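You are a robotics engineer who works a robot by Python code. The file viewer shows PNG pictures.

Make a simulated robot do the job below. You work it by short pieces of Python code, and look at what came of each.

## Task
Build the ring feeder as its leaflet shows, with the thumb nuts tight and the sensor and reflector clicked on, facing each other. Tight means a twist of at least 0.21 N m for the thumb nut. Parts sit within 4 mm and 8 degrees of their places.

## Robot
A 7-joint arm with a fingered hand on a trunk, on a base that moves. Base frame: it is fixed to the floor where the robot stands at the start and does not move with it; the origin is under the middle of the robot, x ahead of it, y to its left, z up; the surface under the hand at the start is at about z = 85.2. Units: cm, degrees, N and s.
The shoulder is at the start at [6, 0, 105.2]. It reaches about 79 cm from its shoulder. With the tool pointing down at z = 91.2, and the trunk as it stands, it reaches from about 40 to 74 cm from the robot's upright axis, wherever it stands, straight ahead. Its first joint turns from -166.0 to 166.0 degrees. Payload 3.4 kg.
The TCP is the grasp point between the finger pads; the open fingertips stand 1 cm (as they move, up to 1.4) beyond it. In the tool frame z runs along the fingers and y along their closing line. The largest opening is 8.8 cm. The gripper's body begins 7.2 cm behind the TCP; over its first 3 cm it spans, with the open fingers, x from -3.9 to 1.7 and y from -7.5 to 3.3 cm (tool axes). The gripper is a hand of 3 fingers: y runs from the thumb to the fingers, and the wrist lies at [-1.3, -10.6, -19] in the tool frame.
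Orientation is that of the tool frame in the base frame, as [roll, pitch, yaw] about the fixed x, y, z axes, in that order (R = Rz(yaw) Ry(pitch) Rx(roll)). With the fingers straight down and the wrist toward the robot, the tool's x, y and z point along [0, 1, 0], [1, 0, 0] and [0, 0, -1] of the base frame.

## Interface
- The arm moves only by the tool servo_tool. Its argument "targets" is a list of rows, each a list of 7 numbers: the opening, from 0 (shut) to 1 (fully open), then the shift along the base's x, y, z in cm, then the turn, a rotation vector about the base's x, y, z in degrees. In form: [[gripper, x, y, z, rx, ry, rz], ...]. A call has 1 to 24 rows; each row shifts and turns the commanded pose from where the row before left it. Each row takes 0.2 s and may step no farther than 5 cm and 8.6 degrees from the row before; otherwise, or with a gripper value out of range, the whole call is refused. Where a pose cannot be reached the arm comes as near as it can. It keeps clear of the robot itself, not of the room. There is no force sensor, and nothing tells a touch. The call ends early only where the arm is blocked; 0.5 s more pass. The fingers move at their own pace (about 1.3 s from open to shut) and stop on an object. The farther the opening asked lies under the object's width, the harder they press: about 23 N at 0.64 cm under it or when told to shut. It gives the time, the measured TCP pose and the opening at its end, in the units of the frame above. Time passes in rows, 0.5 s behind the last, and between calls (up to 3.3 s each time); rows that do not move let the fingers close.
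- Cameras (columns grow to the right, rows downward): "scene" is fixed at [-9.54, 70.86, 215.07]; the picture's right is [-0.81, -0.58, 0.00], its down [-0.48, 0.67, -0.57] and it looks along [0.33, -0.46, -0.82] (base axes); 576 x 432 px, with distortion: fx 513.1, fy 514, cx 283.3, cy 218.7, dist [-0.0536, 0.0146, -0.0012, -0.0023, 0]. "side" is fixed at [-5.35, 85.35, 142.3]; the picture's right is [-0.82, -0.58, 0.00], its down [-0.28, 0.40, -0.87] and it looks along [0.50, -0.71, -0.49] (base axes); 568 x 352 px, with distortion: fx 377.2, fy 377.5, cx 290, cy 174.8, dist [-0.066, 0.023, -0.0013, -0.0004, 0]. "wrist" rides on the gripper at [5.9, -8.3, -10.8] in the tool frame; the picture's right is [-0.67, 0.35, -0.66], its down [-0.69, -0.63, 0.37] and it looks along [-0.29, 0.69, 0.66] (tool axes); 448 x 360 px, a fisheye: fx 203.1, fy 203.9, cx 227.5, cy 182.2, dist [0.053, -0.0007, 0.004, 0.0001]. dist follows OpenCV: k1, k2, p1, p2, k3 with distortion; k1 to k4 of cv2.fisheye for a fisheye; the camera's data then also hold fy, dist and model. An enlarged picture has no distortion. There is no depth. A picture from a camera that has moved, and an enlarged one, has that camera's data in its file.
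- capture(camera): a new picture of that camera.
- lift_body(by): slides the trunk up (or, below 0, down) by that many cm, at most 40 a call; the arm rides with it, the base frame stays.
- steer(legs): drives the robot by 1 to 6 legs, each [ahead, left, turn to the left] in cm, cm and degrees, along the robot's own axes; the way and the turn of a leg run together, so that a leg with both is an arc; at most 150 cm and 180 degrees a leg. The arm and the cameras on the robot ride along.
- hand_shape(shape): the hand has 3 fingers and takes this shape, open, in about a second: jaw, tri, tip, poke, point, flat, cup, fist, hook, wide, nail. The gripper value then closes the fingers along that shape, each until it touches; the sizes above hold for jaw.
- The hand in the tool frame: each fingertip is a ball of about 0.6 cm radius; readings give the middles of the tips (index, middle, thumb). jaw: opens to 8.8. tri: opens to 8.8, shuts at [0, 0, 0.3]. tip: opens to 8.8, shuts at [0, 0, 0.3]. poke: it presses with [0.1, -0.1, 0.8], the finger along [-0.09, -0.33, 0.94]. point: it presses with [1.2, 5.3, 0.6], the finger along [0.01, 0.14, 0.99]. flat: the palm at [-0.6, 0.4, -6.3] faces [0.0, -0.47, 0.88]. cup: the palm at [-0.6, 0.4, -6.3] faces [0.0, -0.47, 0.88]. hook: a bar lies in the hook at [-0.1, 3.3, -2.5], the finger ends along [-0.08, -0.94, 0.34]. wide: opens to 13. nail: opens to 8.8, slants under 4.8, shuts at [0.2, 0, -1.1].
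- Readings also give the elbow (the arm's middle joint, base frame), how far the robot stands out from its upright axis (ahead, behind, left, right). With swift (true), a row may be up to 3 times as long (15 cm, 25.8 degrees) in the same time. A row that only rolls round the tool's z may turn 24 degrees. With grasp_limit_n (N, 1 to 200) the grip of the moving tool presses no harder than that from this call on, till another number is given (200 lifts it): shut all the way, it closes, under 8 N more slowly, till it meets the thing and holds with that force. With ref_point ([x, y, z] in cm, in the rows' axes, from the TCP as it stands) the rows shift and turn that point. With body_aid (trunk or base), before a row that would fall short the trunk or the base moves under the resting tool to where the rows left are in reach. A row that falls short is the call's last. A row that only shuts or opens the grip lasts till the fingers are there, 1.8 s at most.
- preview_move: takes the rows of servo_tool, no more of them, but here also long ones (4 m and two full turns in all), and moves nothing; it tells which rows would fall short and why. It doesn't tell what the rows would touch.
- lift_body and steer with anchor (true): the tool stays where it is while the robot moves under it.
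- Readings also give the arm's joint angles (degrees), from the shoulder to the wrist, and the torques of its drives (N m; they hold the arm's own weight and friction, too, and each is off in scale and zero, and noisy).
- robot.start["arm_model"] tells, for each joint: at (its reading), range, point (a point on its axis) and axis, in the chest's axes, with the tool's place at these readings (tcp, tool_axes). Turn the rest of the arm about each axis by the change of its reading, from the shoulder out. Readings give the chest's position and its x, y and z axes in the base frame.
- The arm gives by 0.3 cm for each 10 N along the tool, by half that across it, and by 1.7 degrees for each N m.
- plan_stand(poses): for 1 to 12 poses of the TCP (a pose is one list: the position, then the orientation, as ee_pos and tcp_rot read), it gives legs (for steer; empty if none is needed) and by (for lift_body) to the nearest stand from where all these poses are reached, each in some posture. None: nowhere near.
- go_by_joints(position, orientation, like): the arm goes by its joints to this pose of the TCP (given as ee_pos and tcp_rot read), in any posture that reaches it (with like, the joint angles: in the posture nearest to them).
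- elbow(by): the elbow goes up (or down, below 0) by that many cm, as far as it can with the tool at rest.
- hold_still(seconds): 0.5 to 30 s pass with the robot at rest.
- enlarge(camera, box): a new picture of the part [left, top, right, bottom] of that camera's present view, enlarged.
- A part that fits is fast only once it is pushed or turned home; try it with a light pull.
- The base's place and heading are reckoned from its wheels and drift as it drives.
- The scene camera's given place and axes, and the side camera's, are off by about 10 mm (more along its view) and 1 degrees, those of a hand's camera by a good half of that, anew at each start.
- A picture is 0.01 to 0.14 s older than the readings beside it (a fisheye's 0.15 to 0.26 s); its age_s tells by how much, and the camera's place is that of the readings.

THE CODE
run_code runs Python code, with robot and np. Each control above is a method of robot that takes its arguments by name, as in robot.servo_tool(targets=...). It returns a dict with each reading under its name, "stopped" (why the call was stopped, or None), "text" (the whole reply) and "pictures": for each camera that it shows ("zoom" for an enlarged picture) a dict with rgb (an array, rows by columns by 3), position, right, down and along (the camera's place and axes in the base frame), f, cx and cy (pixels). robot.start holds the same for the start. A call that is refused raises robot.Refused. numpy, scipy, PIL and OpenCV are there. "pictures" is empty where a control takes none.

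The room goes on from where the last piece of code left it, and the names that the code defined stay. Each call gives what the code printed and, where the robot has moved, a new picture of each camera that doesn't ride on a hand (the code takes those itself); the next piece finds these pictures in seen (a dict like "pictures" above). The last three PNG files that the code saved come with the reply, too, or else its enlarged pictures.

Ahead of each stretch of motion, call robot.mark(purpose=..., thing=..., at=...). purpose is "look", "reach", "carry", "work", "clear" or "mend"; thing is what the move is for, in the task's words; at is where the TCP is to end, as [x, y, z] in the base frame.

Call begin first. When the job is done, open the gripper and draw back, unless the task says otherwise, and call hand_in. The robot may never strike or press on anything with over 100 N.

Request:
begin()

```text
The code runs in /workdir/runs/start0.
time_s: 0.0
ee_pos: [24.9, -21.9, 117.73]
tcp_rot: [-180.0, 0.0, 90.0]
width: 8.76
shape: jaw
fingertips: [[0.49, 4.89, 0.17], [-0.94, 5.02, 0.26], [0.03, -4.97, 0.09]]
joint angles: [47.0, -21.7, -16.5, 105.8, 27.1, 78.4, -64.9]
joint torques: [0.14, -2.64, 0.76, -4.94, 0.34, -0.16, 0.07]
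elbow: [0.78, 4.39, 130.7]
trunk travel left (down, up): [-52.5, 6.5]
robot x, y, heading: [-0.01, 0.27, 0.0]
stands out: [31.3, 24.5, 23.8, 27.9]
chest position: [0.01, -0.03, 105.22]
chest axes: [[1.0, 0.0, 0.0009], [0.0, 1.0, -0.0003], [-0.0009, 0.0003, 1.0]]
at 0 s; pictures: scene, side
```

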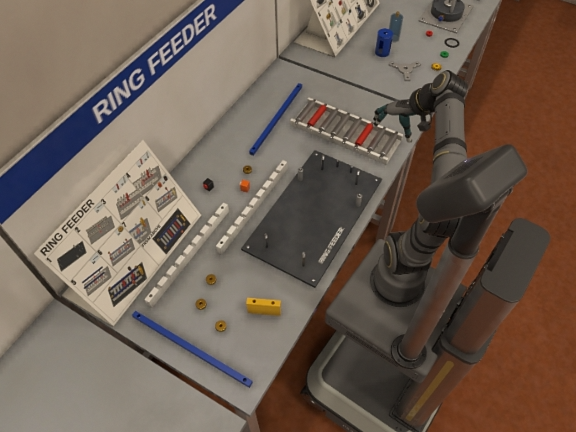

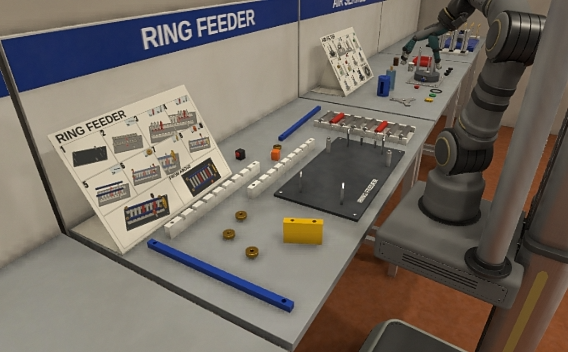

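```python
import numpy as np, cv2
from PIL import Image
print(robot.start.keys())
print(robot.start['arm_model'])
for k,v in robot.start['pictures'].items():
    print(k, {a:(b if a!='rgb' else b.shape) for a,b in v.items()})
def save(name, rgb, s=1):
    im=Image.fromarray(np.asarray(rgb).astype(np.uint8))
    if s!=1: im=im.resize((int(im.width*s),int(im.height*s)),Image.LANCZOS)
    im.save(name)
r=robot.enlarge(camera='side', box=[45,80,235,260])
print(r['text'])
z=r['pictures']['zoom']; print({a:(b if a!='rgb' else b.shape) for a,b in z.items()})
save('a.png',z['rgb'])
r=robot.enlarge(camera='scene', box=[30,135,210,330])
z=r['pictures']['zoom']; print({a:(b if a!='rgb' else b.shape) for a,b in z.items()})
save('b.png',z['rgb'])
```

```text
dict_keys(['stopped', 'text', 'time_s', 'ee_pos', 'tcp_rot', 'width', 'shape', 'fingertips', 'joint angles', 'joint torques', 'elbow', 'trunk travel left (down, up)', 'robot x, y, heading', 'stands out', 'chest position', 'chest axes', 'pictures', 'arm_model'])
{'at': [47.04, -21.74, -16.53, 105.78, 27.11, 78.4, -64.94], 'range': [[-164.0, 164.0], [-84.0, 118.0], [-147.0, 147.0], [2.0, 147.0], [-164.0, 164.0], [-115.0, 115.0], [-172.0, 172.0]], 'point': [[6.08, -0.03, -15.32], [6.09, -0.03, 0.03], [4.13, 2.08, 7.29], [0.91, 4.12, 25.44], [4.94, -4.6, 29.71], [14.5, -23.34, 31.58], [18.71, -23.34, 25.98]], 'axis': [[-0.0009, 0.0003, -1.0], [0.7318, 0.6815, -0.0004], [-0.2516, 0.2708, 0.9292], [0.8818, 0.4599, 0.1048], [0.4524, -0.8874, 0.0884], [0.724, 0.4233, 0.5446], [0.601, 0.0003, -0.7992]], 'slides': [False, False, False, False, False, False, False], 'tcp': [25.07, -22.07, 12.59], 'tool_axes': [[0.0001, 1.0, 0.0004], [1.0, -0.0001, -0.001], [-0.001, 0.0004, -1.0]]}
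scene {'position': array([ -9.54,  70.86, 215.07]), 'right': array([-0.8132, -0.5819,  0.    ]), 'down': array([-0.4796,  0.6702, -0.5665]), 'along': array([ 0.3296, -0.4607, -0.8241]), 'f': 513.1, 'cx': 283.3, 'cy': 218.7, 'fy': 514.0, 'dist': array([-0.0536,  0.0146, -0.0012, -0.0023,  0.    ]), 'model': 'radial', 'age_s': 0.081, 'rgb': (432, 576, 3)}
wrist {'position': array([ 16.63, -16.06, 128.55]), 'right': array([ 0.3476, -0.6702,  0.6558]), 'down': array([-0.6296, -0.6852, -0.3664]), 'along': array([ 0.6949, -0.2855, -0.6601]), 'f': 203.1, 'cx': 227.5, 'cy': 182.2, 'fy': 203.9, 'dist': array([ 0.053 , -0.0007,  0.004 ,  0.0001]), 'model': 'fisheye', 'age_s': 0.176, 'rgb': (360, 448, 3)}
side {'position': array([ -5.35,  85.35, 142.3 ]), 'right': array([-0.8172, -0.5764,  0.    ]), 'down': array([-0.285 ,  0.404 , -0.8692]), 'along': array([ 0.501 , -0.7103, -0.4944]), 'f': 377.2, 'cx': 290.0, 'cy': 174.8, 'fy': 377.5, 'dist': array([-0.066 ,  0.023 , -0.0013, -0.0004,  0.    ]), 'model': 'radial', 'age_s': 0.091, 'rgb': (352, 568, 3)}
1.90 times; it has an f, cx and cy of its own
{'position': array([ -5.35,  85.35, 142.3 ]), 'right': array([-0.8172, -0.5764,  0.    ]), 'down': array([-0.285 ,  0.404 , -0.8692]), 'along': array([ 0.501 , -0.7103, -0.4944]), 'f': 716.2, 'cx': 575.2, 'cy': 184.2, 'age_s': 0.091, 'rgb': (351, 568, 3)}
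{'position': array([ -9.54,  70.86, 215.07]), 'right': array([-0.8132, -0.5819,  0.    ]), 'down': array([-0.4796,  0.6702, -0.5665]), 'along': array([ 0.3296, -0.4607, -0.8241]), 'f': 1133.1, 'cx': 651.9, 'cy': 186.1, 'age_s': 0.081, 'rgb': (435, 576, 3)}
at 0 s; pictures: a.png, b.png
```

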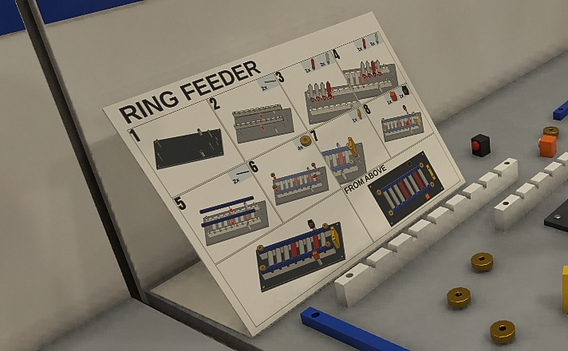

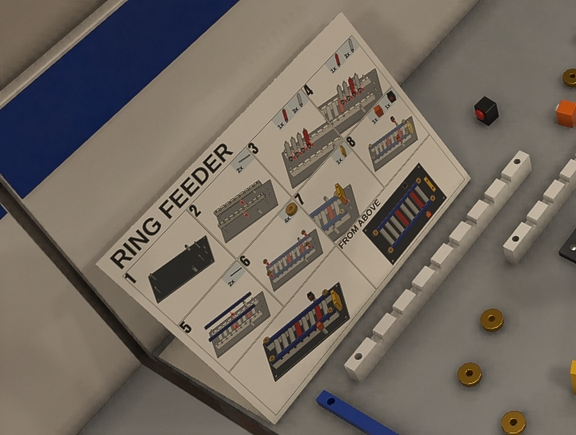

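```python
def zoom(cam, box, name=None, s=1):
    r=robot.enlarge(camera=cam, box=[int(round(b)) for b in box])
    z=r['pictures']['zoom']
    if name: save(name,z['rgb'],s)
    return z
def zc(cam, c, w=96, name=None, s=1.5):
    h=w*(432/576 if cam=='scene' else 352/568 if cam=='side' else 360/448)
    return zoom(cam,[c[0]-w/2,c[1]-h/2,c[0]+w/2,c[1]+h/2],name,s)
z=zc('side',(110,156),94,'a.png',2)
z=zc('side',(172,131),94,'b.png',2)
z=zc('side',(125,187),94,'c.png',2)
```

```text
at 0 s; pictures: a.png, b.png, c.png
```

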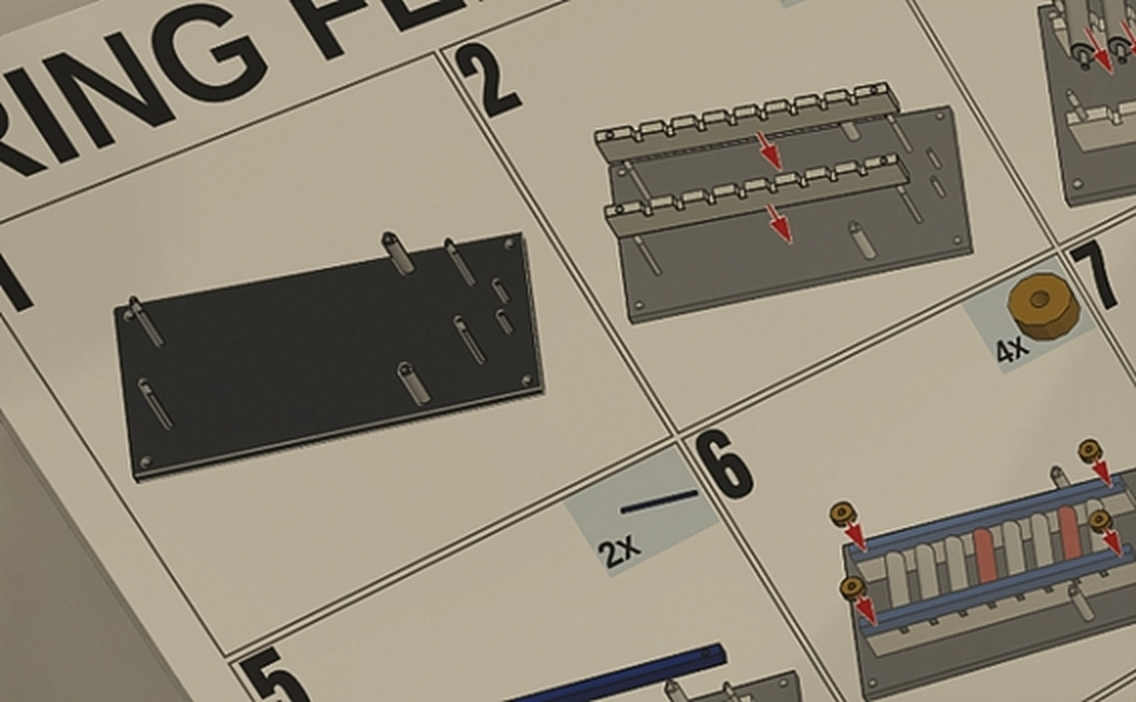

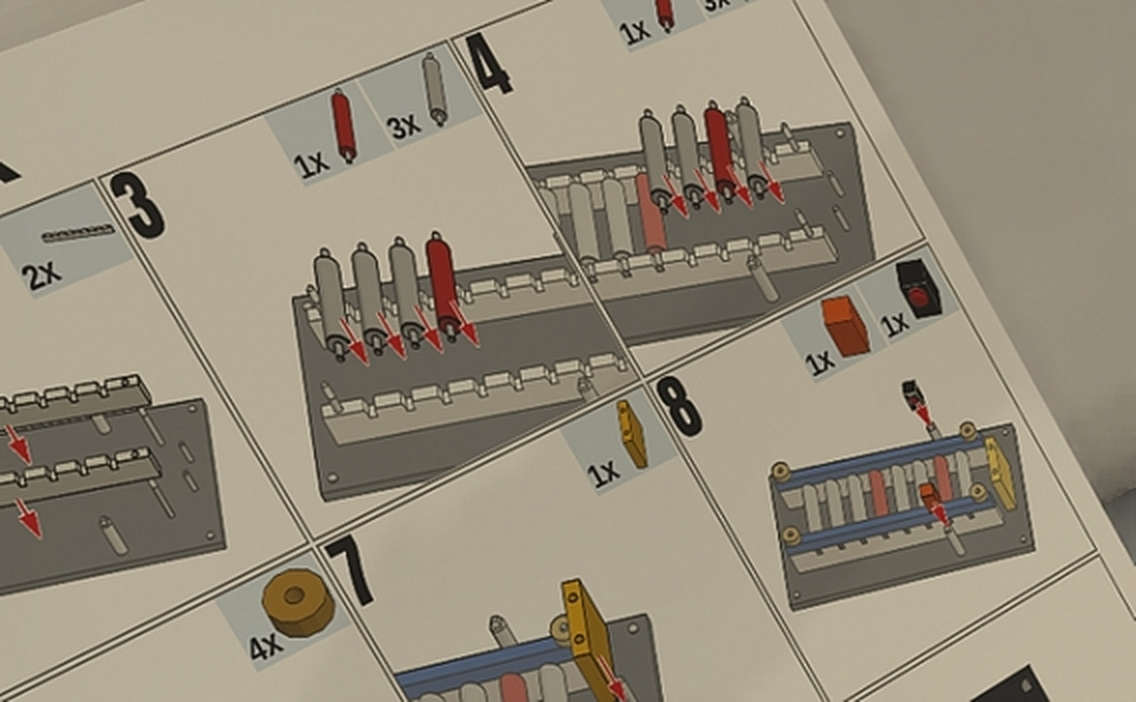

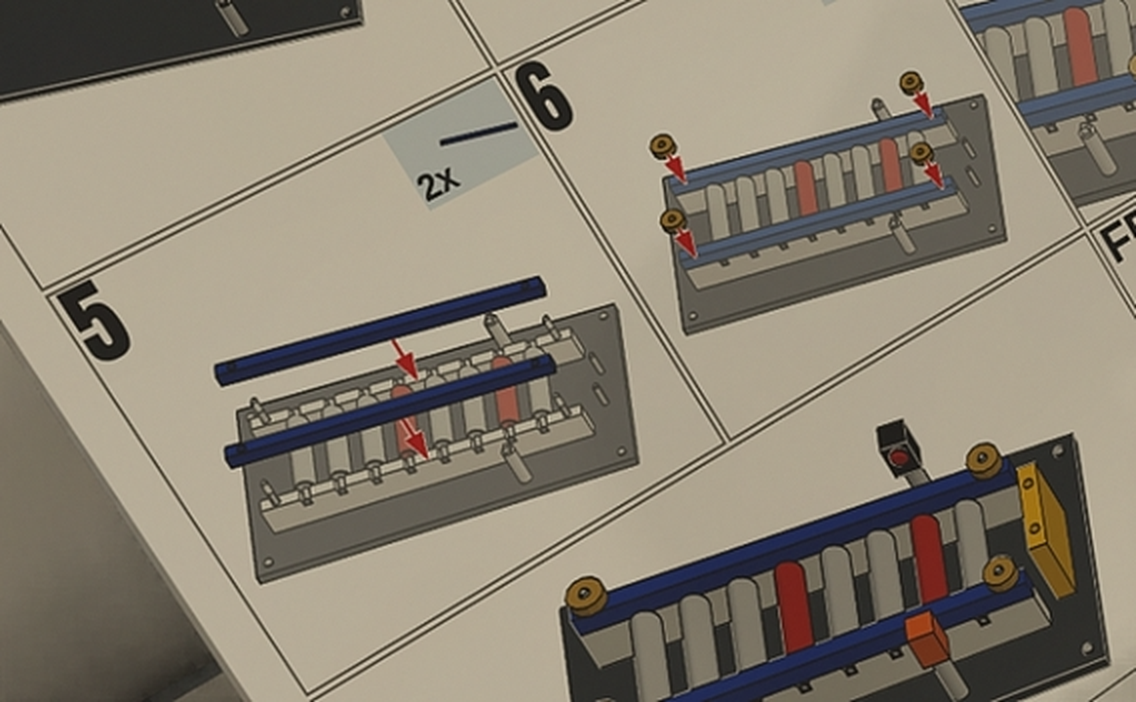

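```python
z=zc('side',(147,210),94,'a.png',2)
z=zc('side',(190,175),94,'b.png',2)
z=zc('scene',(172,230),96,'c.png',2)
```

```text
at 0 s; pictures: a.png, b.png, c.png
```

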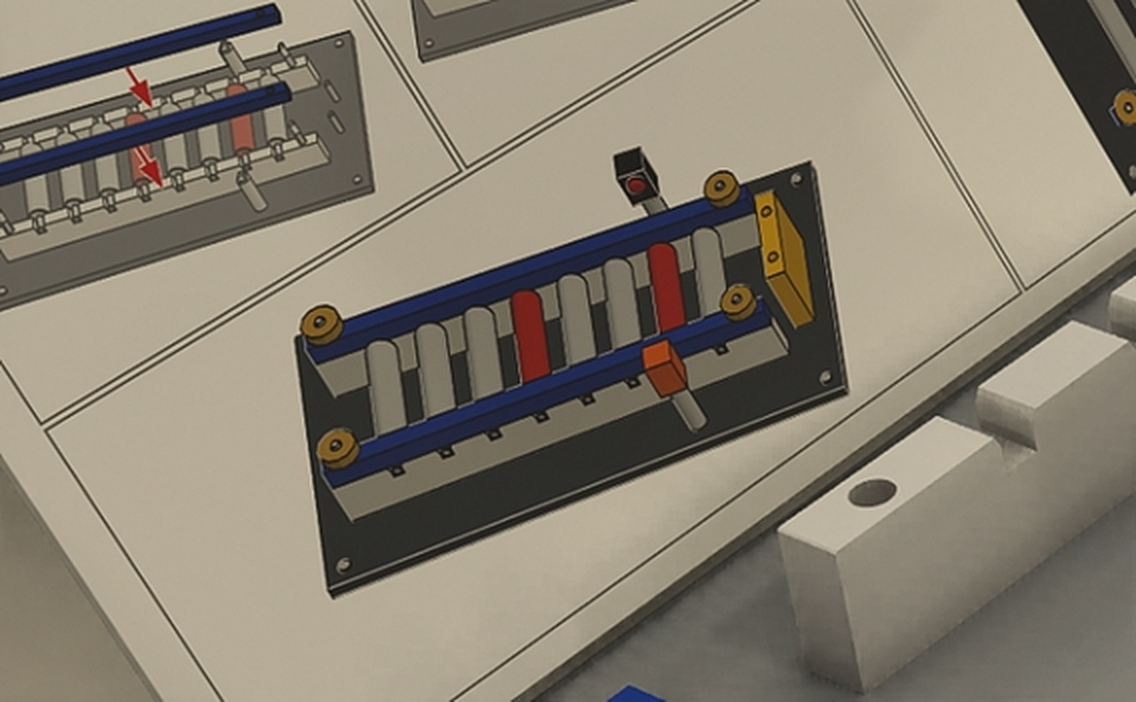

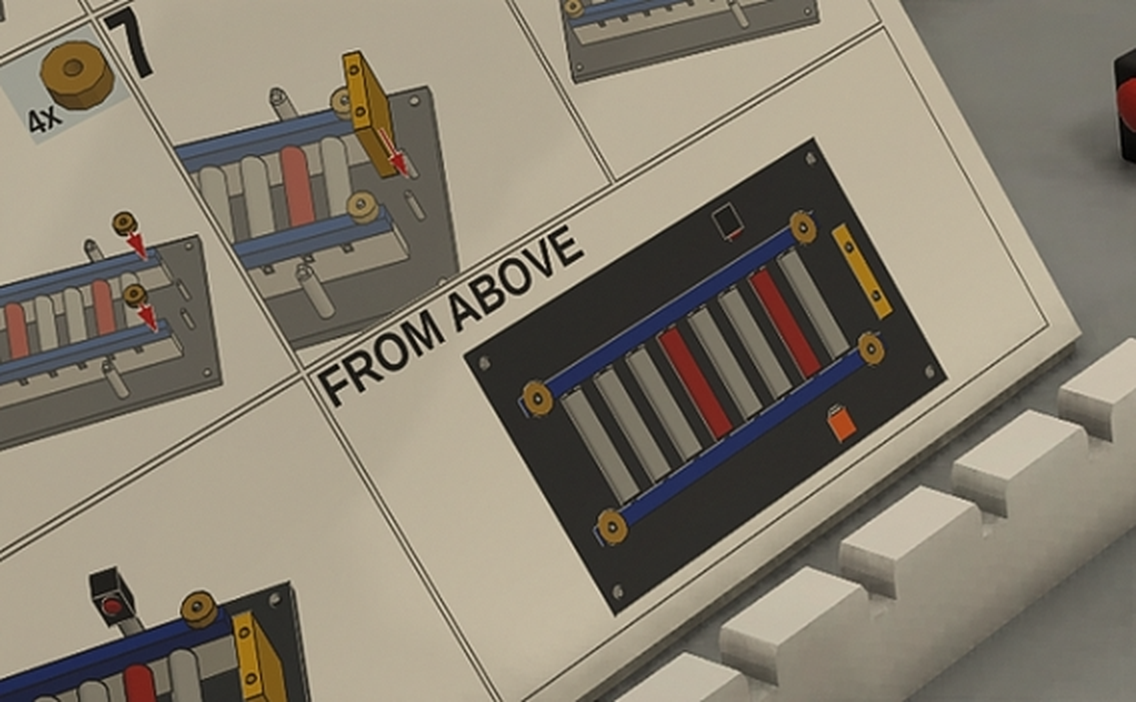

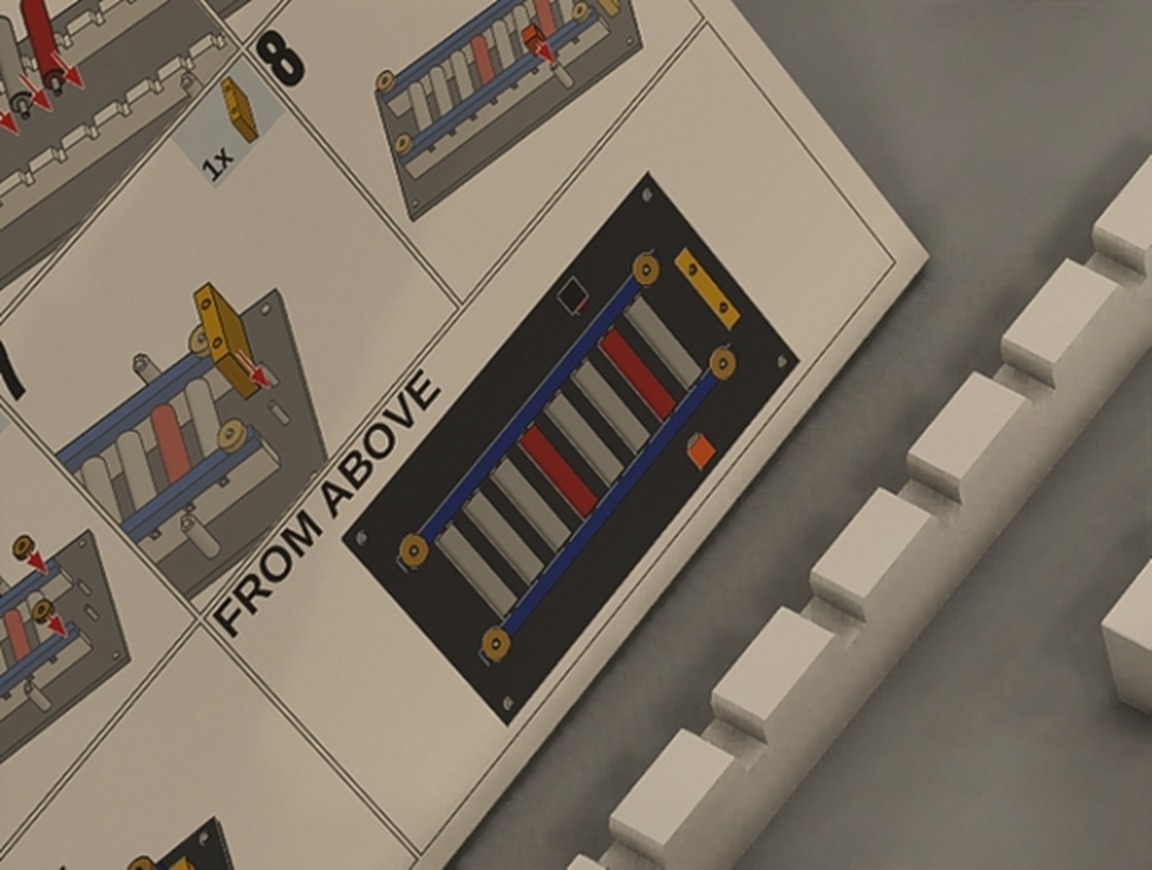

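```python
z=zc('scene',(310,215),180,'a.png',2)
z=zc('scene',(345,130),130,'b.png',2)
z=zc('scene',(205,290),200,'c.png',2)
```

```text
at 0 s; pictures: a.png, b.png, c.png
```

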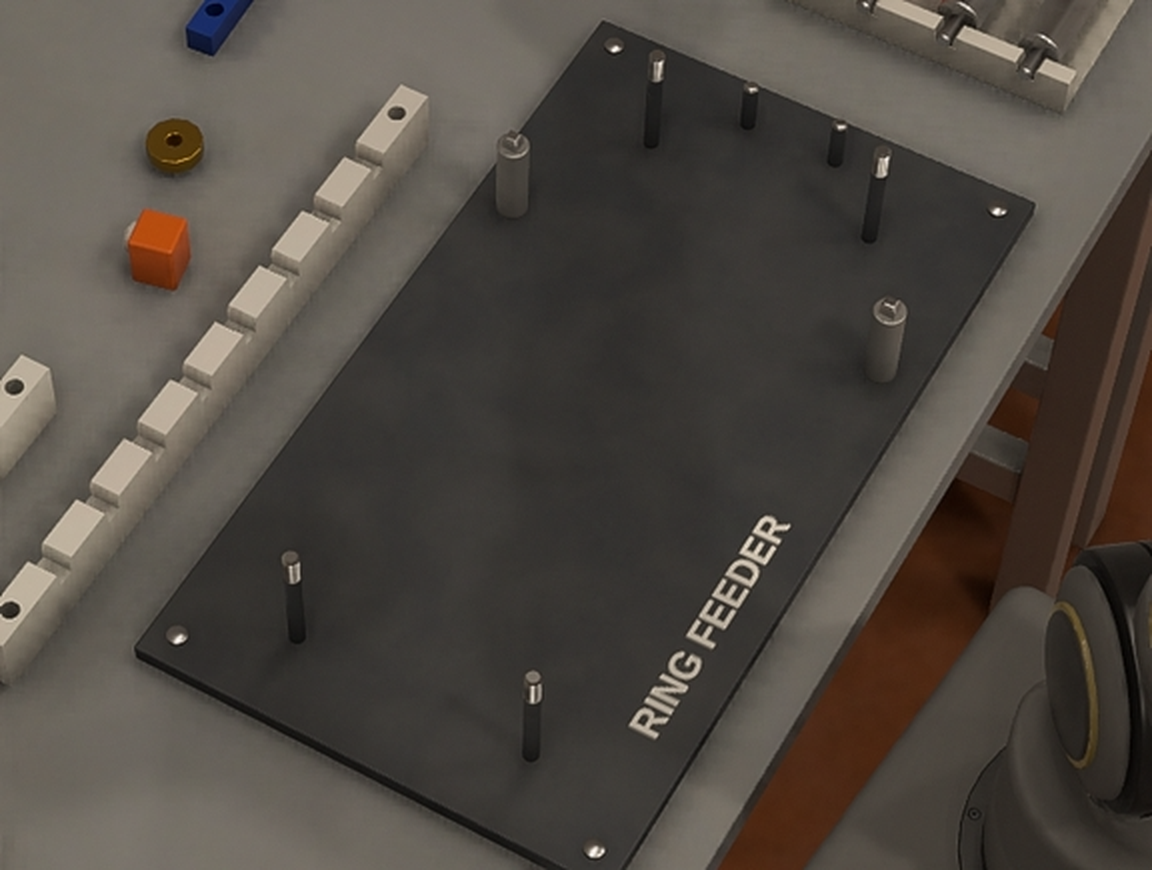

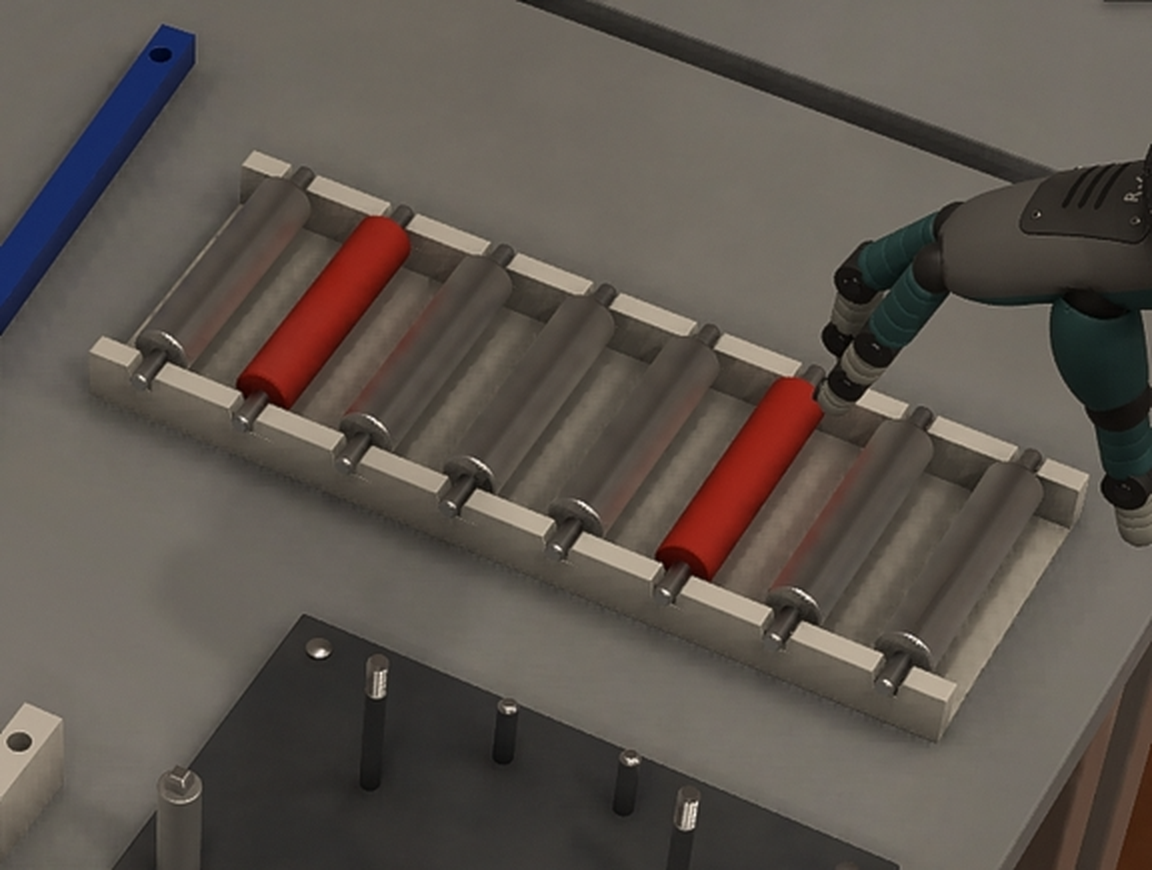

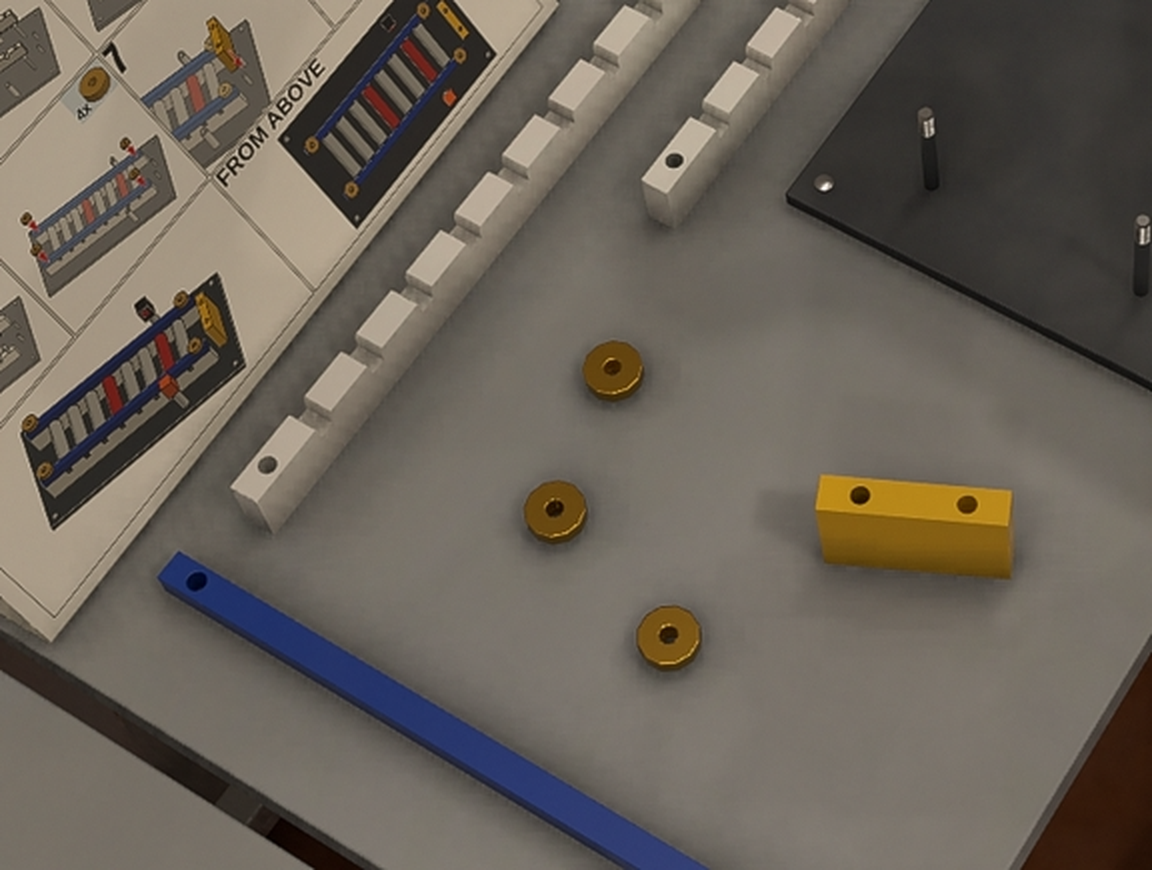

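```python
r=robot.capture(camera='wrist'); print(r['text'])
w=r['pictures']['wrist']; save('a.png',w['rgb'],2.5)
z=zc('scene',(228,182),96,'b.png',2)
z=zc('side',(262,158),94,'c.png',2)
print([m for m in dir(robot) if not m.startswith('_')])
```

```text
taken
['Refused', 'start']
at 0 s; pictures: a.png, b.png, c.png
```

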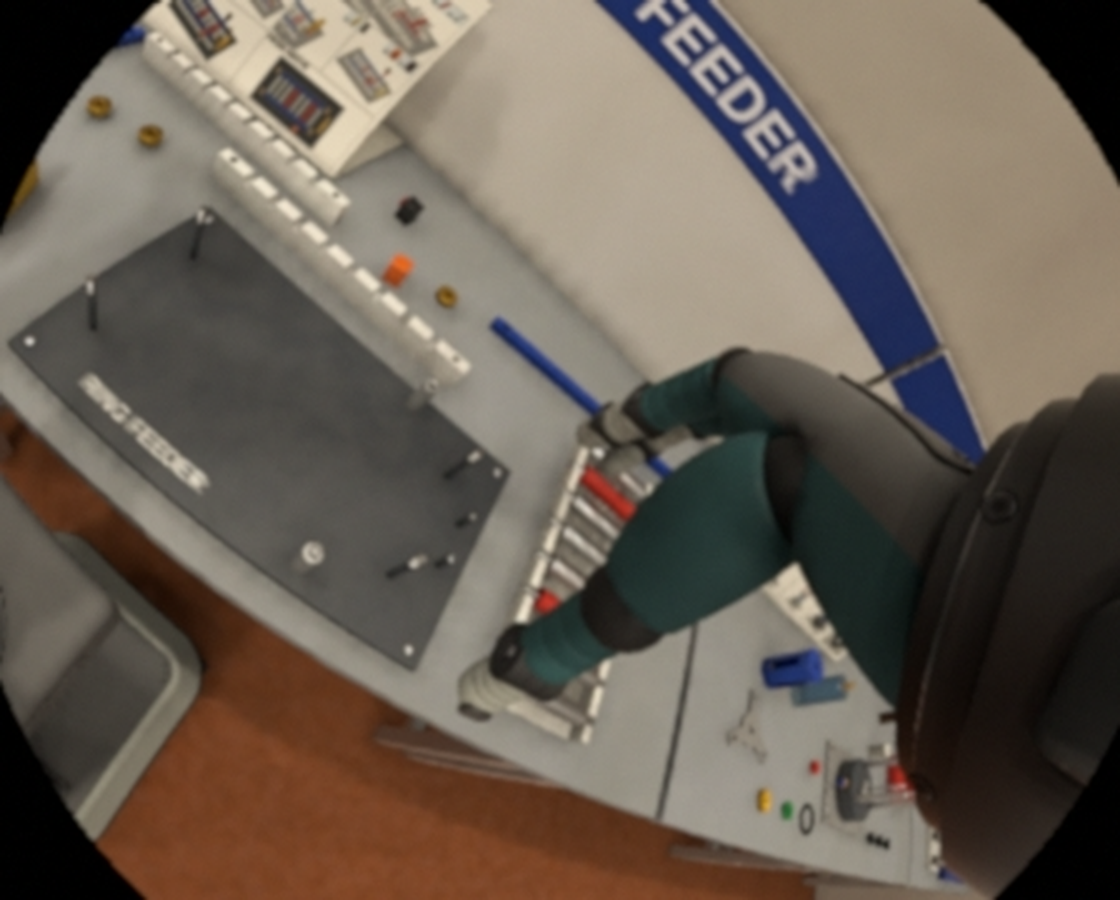

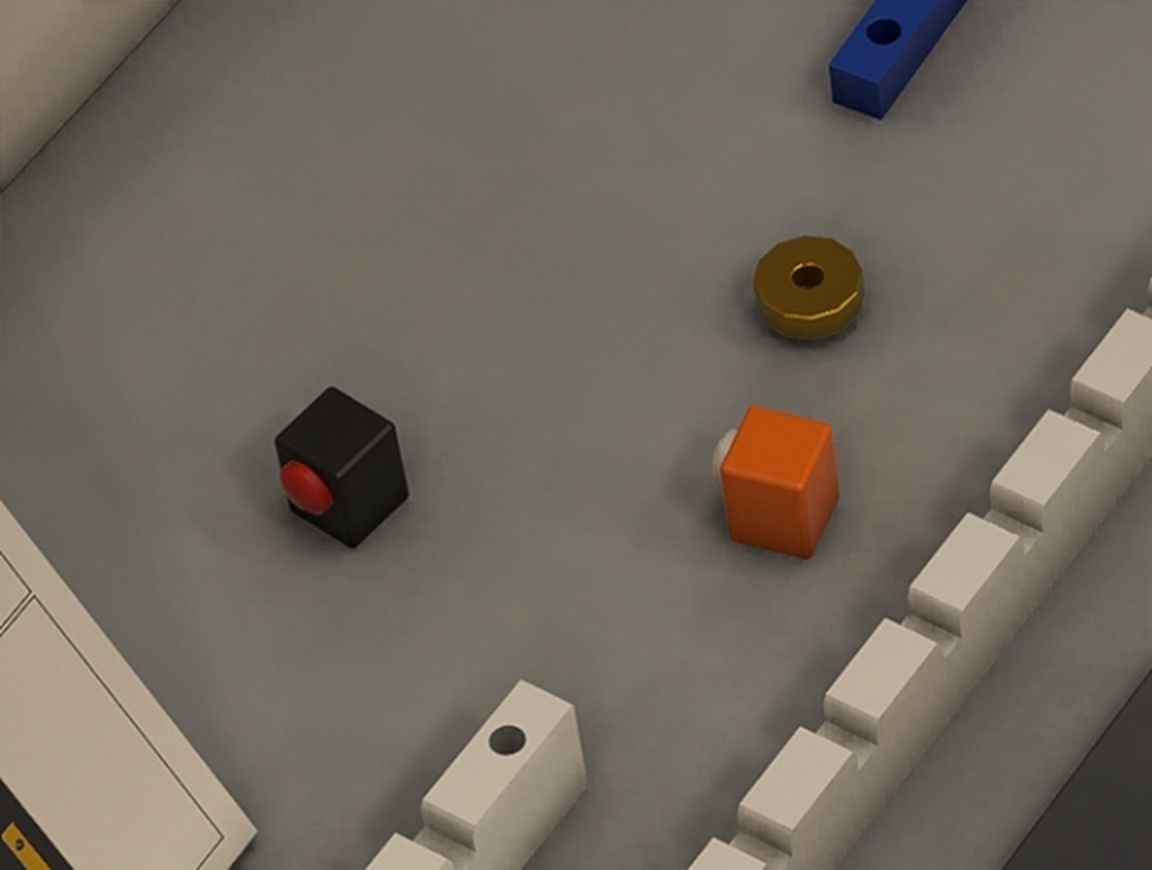

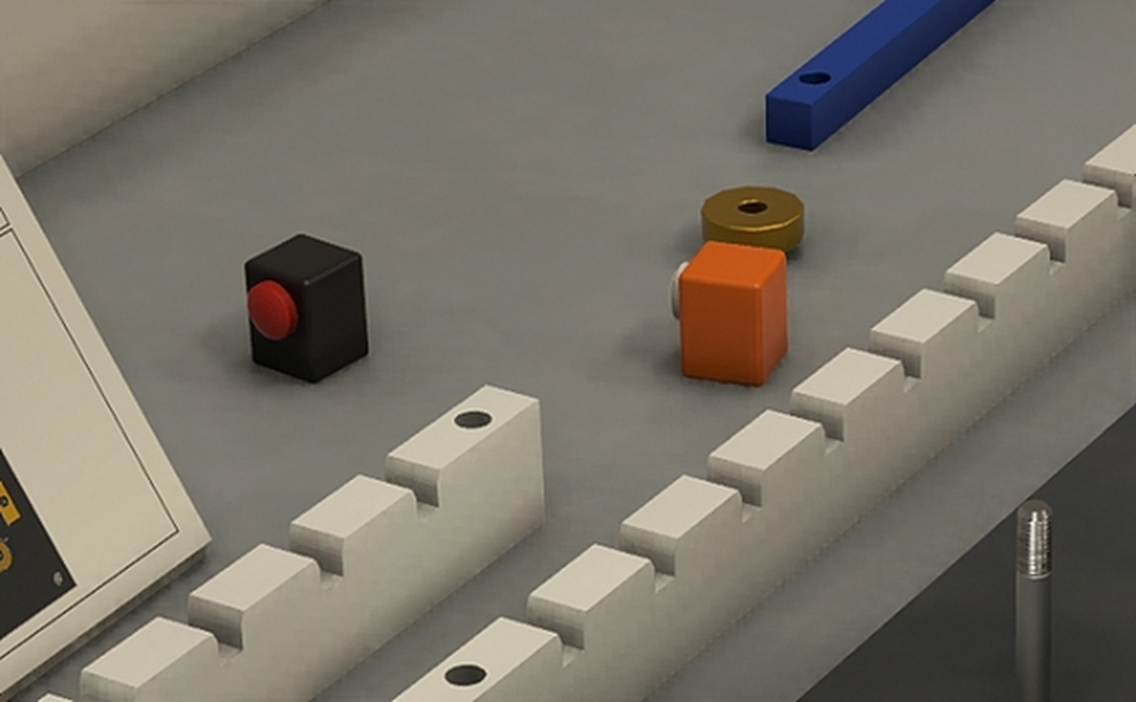

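```python
import time, pickle
from scipy.spatial.transform import Rotation as Rot
from scipy.optimize import least_squares
SZ={'scene':(576,432),'side':(568,352),'wrist':(448,360)}
F0={'scene':513.1,'side':377.2,'wrist':203.1}
def mosaic(cam, box):
    W,H=SZ[cam]; tw,th=W/6,H/6
    f=F0[cam]*6
    nx=max(1,int(np.ceil((box[2]-box[0]-tw)/(tw*0.88)))+1); ny=max(1,int(np.ceil((box[3]-box[1]-th)/(th*0.88)))+1)
    xs=np.linspace(box[0],max(box[0],box[2]-tw),nx); ys=np.linspace(box[1],max(box[1],box[3]-th),ny)
    tiles=[zoom(cam,[x,y,x+tw,y+th]) for y in ys for x in xs]
    u0=min(-t['cx']/t['f']*f for t in tiles); v0=min(-t['cy']/t['f']*f for t in tiles)
    u1=max((t['rgb'].shape[1]-t['cx'])/t['f']*f for t in tiles); v1=max((t['rgb'].shape[0]-t['cy'])/t['f']*f for t in tiles)
    cx,cy=-np.floor(u0),-np.floor(v0); Wm,Hm=int(u1+cx),int(v1+cy)
    acc=np.zeros((Hm,Wm,3),np.float32); ws=np.zeros((Hm,Wm),np.float32)
    for t in tiles:
        s=f/t['f']; M=np.array([[s,0,cx-s*t['cx']],[0,s,cy-s*t['cy']]])
        h,w=t['rgb'].shape[:2]
        wy=np.minimum(np.arange(h)+1,h-np.arange(h)); wx=np.minimum(np.arange(w)+1,w-np.arange(w))
        wt=(np.minimum(wy[:,None],wx[None,:]).clip(0,30).astype(np.float32))**2
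        im=cv2.warpAffine(t['rgb'].astype(np.float32),M,(Wm,Hm),flags=cv2.INTER_CUBIC,borderMode=cv2.BORDER_REPLICATE)
        w2=cv2.warpAffine(wt,M,(Wm,Hm))
        acc+=im*w2[...,None]; ws+=w2
    out=dict(tiles[0]); out.update(rgb=(acc/np.maximum(ws,1e-6)[...,None]).clip(0,255).astype(np.uint8),f=f,cx=cx,cy=cy,cam=cam)
    return out
t=time.time()
S0=mosaic('scene',[110,60,450,400]); print(S0['rgb'].shape,S0['cx'],S0['cy'],time.time()-t)
D0=mosaic('side',[130,10,480,330]); print(D0['rgb'].shape,D0['cx'],D0['cy'],time.time()-t)
save('a.png',S0['rgb'],0.6); save('b.png',D0['rgb'],0.6)
z=zc('wrist',(150,200),75); print({a:(b if a!='rgb' else b.shape) for a,b in z.items()}); save('c.png',z['rgb'],2)
```

```text
(2066, 2066, 3) 1050.0 963.0 25.41220736503601
(1969, 2164, 3) 988.0 1012.0 58.31497526168823
{'position': array([ 16.63, -16.06, 128.55]), 'right': array([ 0.3476, -0.6702,  0.6558]), 'down': array([-0.6296, -0.6852, -0.3664]), 'along': array([ 0.6949, -0.2855, -0.6601]), 'f': 1017.4, 'cx': 648.2, 'cy': 123.6, 'age_s': 0.176, 'rgb': (448, 448, 3)}
at 0 s; pictures: a.png, b.png, c.png
```

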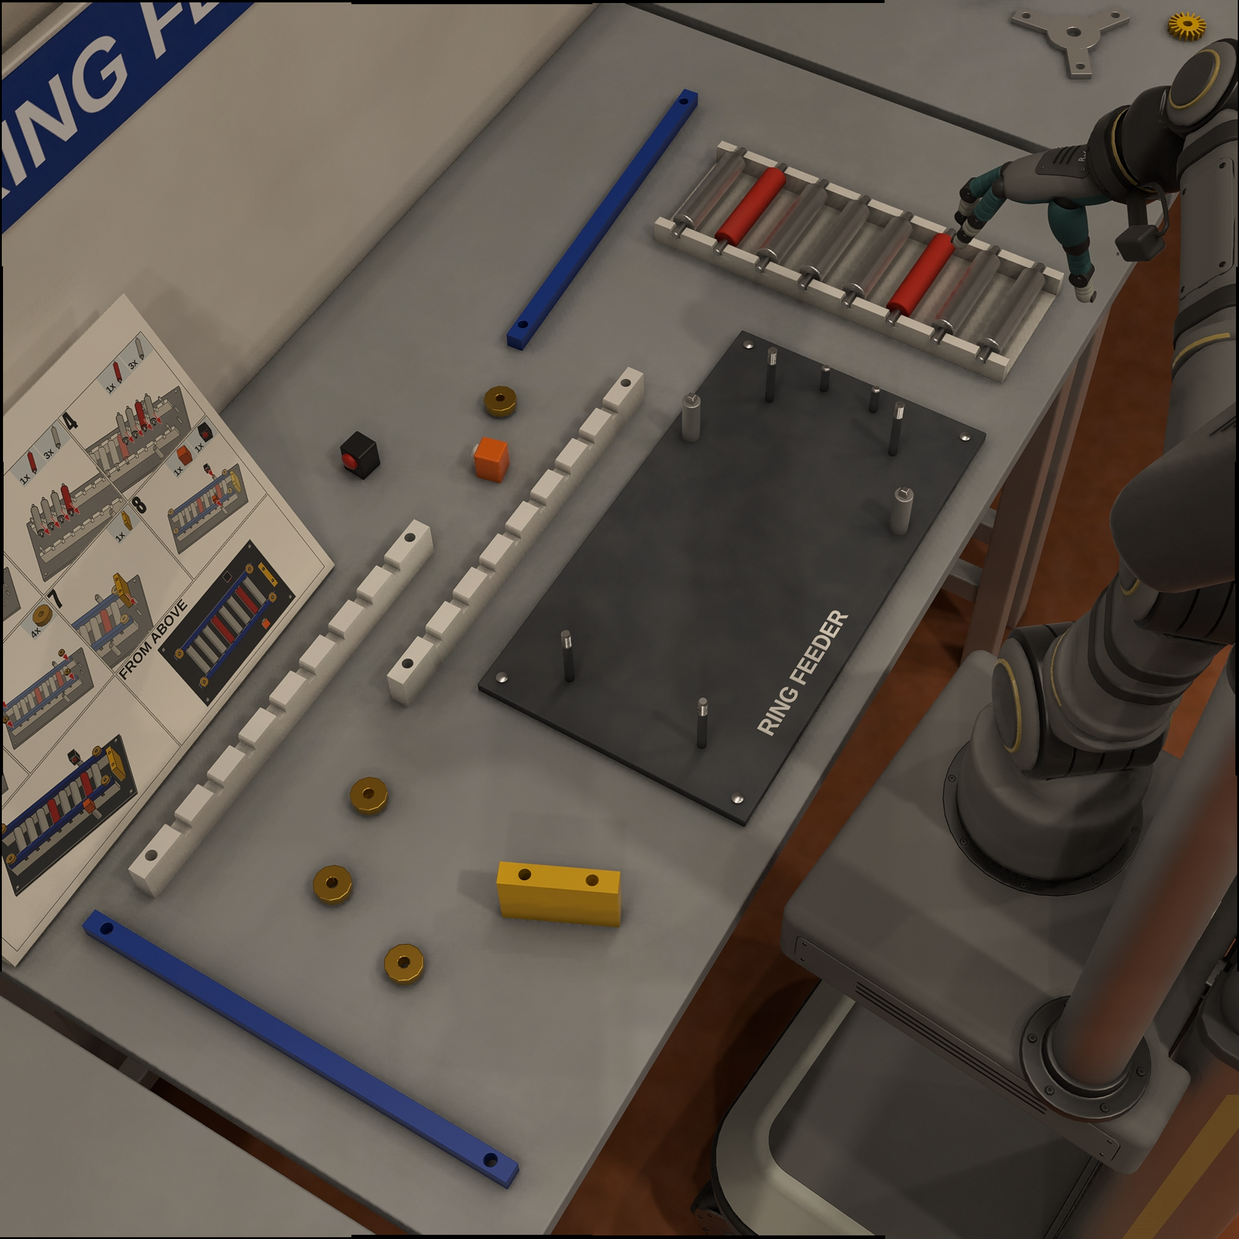

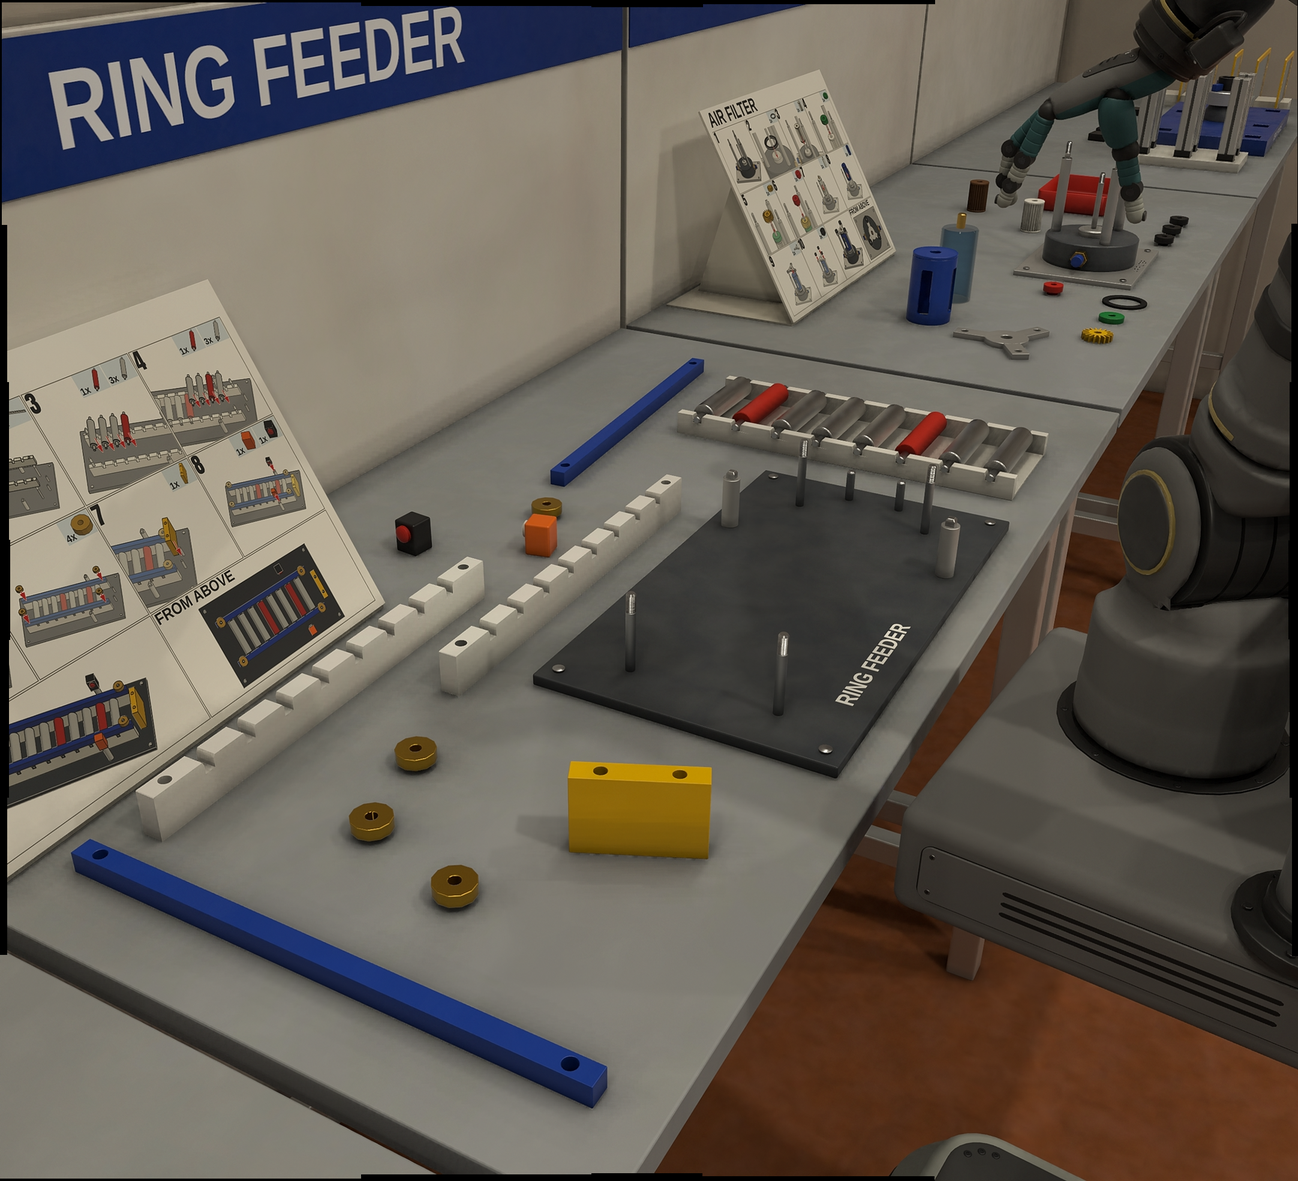

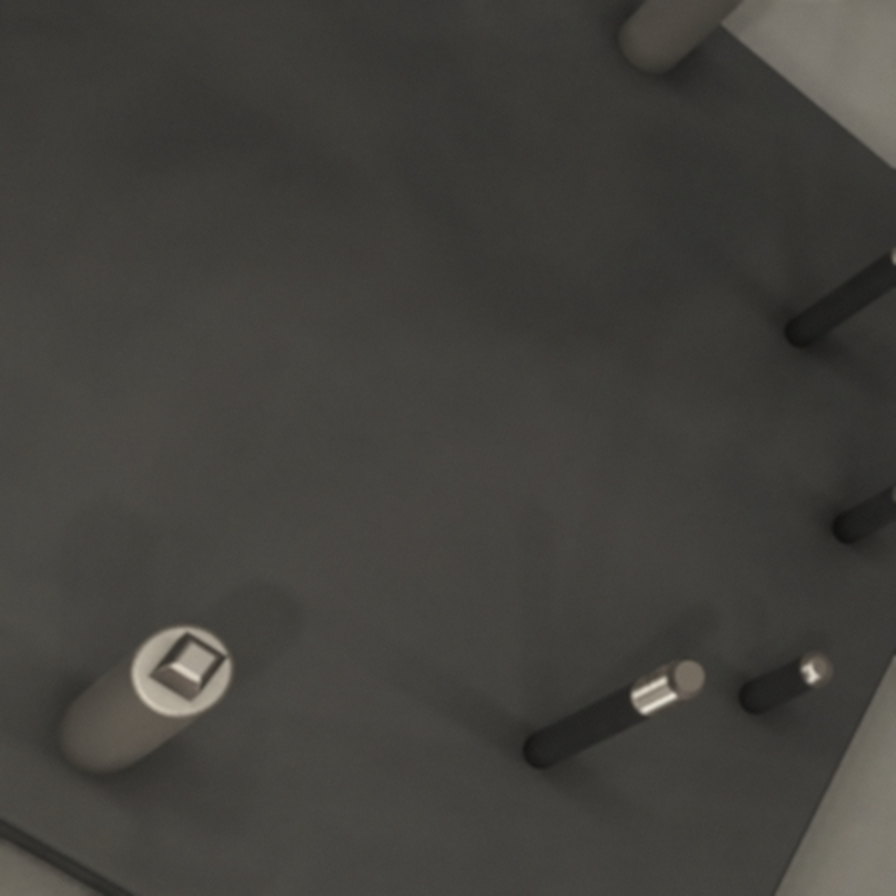

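```python
def Rc(p): 
    R=np.array([p['right'],p['down'],p['along']],float).T
    U,_,Vt=np.linalg.svd(R); return U@Vt
def pose_raw(p): return np.array(p['position'],float), Rc(p)
CORR={'scene':np.zeros(6),'side':np.zeros(6),'wrist':np.zeros(6)}  # shift (cam axes, cm), rotvec (cam axes, rad)
def pose(p,corr=None):
    c=(corr or CORR)[p['cam']]
    t,R=pose_raw(p)
    return t+R@c[:3], R@Rot.from_rotvec(c[3:]).as_matrix()
def proj(p,X,corr=None):
    t,R=pose(p,corr); Y=(np.asarray(X,float)-t)@R
    return np.stack([p['cx']+p['f']*Y[...,0]/Y[...,2], p['cy']+p['f']*Y[...,1]/Y[...,2]],-1)
def ray(p,uv,corr=None):
    t,R=pose(p,corr); d=R@np.array([(uv[0]-p['cx'])/p['f'],(uv[1]-p['cy'])/p['f'],1]); return t,d/np.linalg.norm(d)
def onz(p,uv,z,corr=None):
    t,d=ray(p,uv,corr); return t+d*(z-t[2])/d[2]
def tri(obs,corr=None):
    A=np.zeros((3,3)); b=np.zeros(3); rs=[ray(p,uv,corr) for p,uv in obs]
    for t,d in rs:
        M=np.eye(3)-np.outer(d,d); A+=M; b+=M@t
    X=np.linalg.solve(A,b)
    return X,[round(float(np.linalg.norm(np.cross(X-t,d))),3) for t,d in rs]
np.set_printoptions(precision=2,suppress=True,linewidth=150)
P={ # scene, side at 0.6 scale
'railA_L':((407,663),(461,643)),'railA_R':((625,382),(667,482)),
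'railB_L':((151,855),(164,779)),'railB_R':((409,537),(463,567)),
'barA_L':((523,324),(566,464)),'barA_R':((684,101),(695,362)),
'barB_F':((106,928),(100,854)),'barB_N':((490,1160),(570,1063)),
'nut1':((500,398),(546,504)),'nut2':((368,793),(416,748)),'nut3':((332,882),(371,816)),'nut4':((404,962),(455,880)),
'stopF':((524,874),(600,770)),'stopN':((592,880),(680,774)),
'scr_FL':((502,678),(558,668)),'scr_NL':((737,798),(825,748)),'scr_FR':((748,345),(773,476)),'scr_NR':((964,437),(990,522)),
'stud_FL':((565,634),(631,594)),'stud_NL':((703,701),(784,634)),'stud_FR':((772,351),(804,440)),'stud_NR':((900,405),(933,466)),
'pinF':((825,368),(851,471)),'pinN':((876,389),(901,481)),'postF':((691,397),(732,471)),'postN':((905,491),(951,519)),
'sensor':((358,442),(413,517)),'refl':((490,446),(541,518)),
}
for k,(a,b) in P.items():
    X,e=tri([(S0,np.array(a)/0.6),(D0,np.array(b)/0.6)]); print(k,X,e)
```

```text
railA_L [51.9  18.56 89.22] [1.649, 1.649]
railA_R [ 55.43 -16.13  88.62] [1.787, 1.787]
railB_L [55.91 43.18 90.1 ] [1.477, 1.477]
railB_R [59.86  8.75 89.01] [1.701, 1.701]
barA_L [ 68.18 -17.44  86.84] [1.873, 1.873]
barA_R [ 73.76 -51.73  86.55] [1.986, 1.986]
barB_F [55.26 49.   88.34] [1.404, 1.404]
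barB_N [22.31 45.51 87.75] [1.535, 1.535]
nut1 [64.6  -9.29 86.51] [1.877, 1.877]
nut2 [47.63 28.7  87.27] [1.584, 1.584]
nut3 [44.82 36.17 87.5 ] [1.571, 1.571]
nut4 [36.37 37.87 87.54] [1.563, 1.563]
stopF [32.28 28.46 91.64] [1.605, 1.605]
stopN [28.07 25.81 91.46] [1.622, 1.622]
scr_FL [46.04 14.08 86.75] [1.756, 1.756]
scr_NL [24.64 11.6  86.43] [1.753, 1.753]
scr_FR [ 50.23 -28.21  86.11] [1.958, 1.958]
scr_NR [ 28.56 -30.69  86.  ] [1.921, 1.921]
stud_FL [41.82 10.69 93.01] [1.66, 1.66]
stud_NL [29.71  9.22 92.89] [1.711, 1.711]
stud_FR [ 45.1  -23.78  92.74] [1.885, 1.885]
stud_NR [ 32.87 -25.29  92.59] [1.873, 1.873]
pinF [ 41.82 -27.9   88.89] [1.916, 1.916]
pinN [ 36.87 -28.51  88.88] [1.96, 1.96]
postF [ 48.39 -16.1   91.54] [1.853, 1.853]
postN [ 28.18 -18.52  91.26] [1.899, 1.899]
sensor [70.26  3.29 88.6 ] [1.753, 1.753]
refl [60.73 -3.27 88.5 ] [1.765, 1.765]
at 0 s; pictures: none, as the robot has not moved
```

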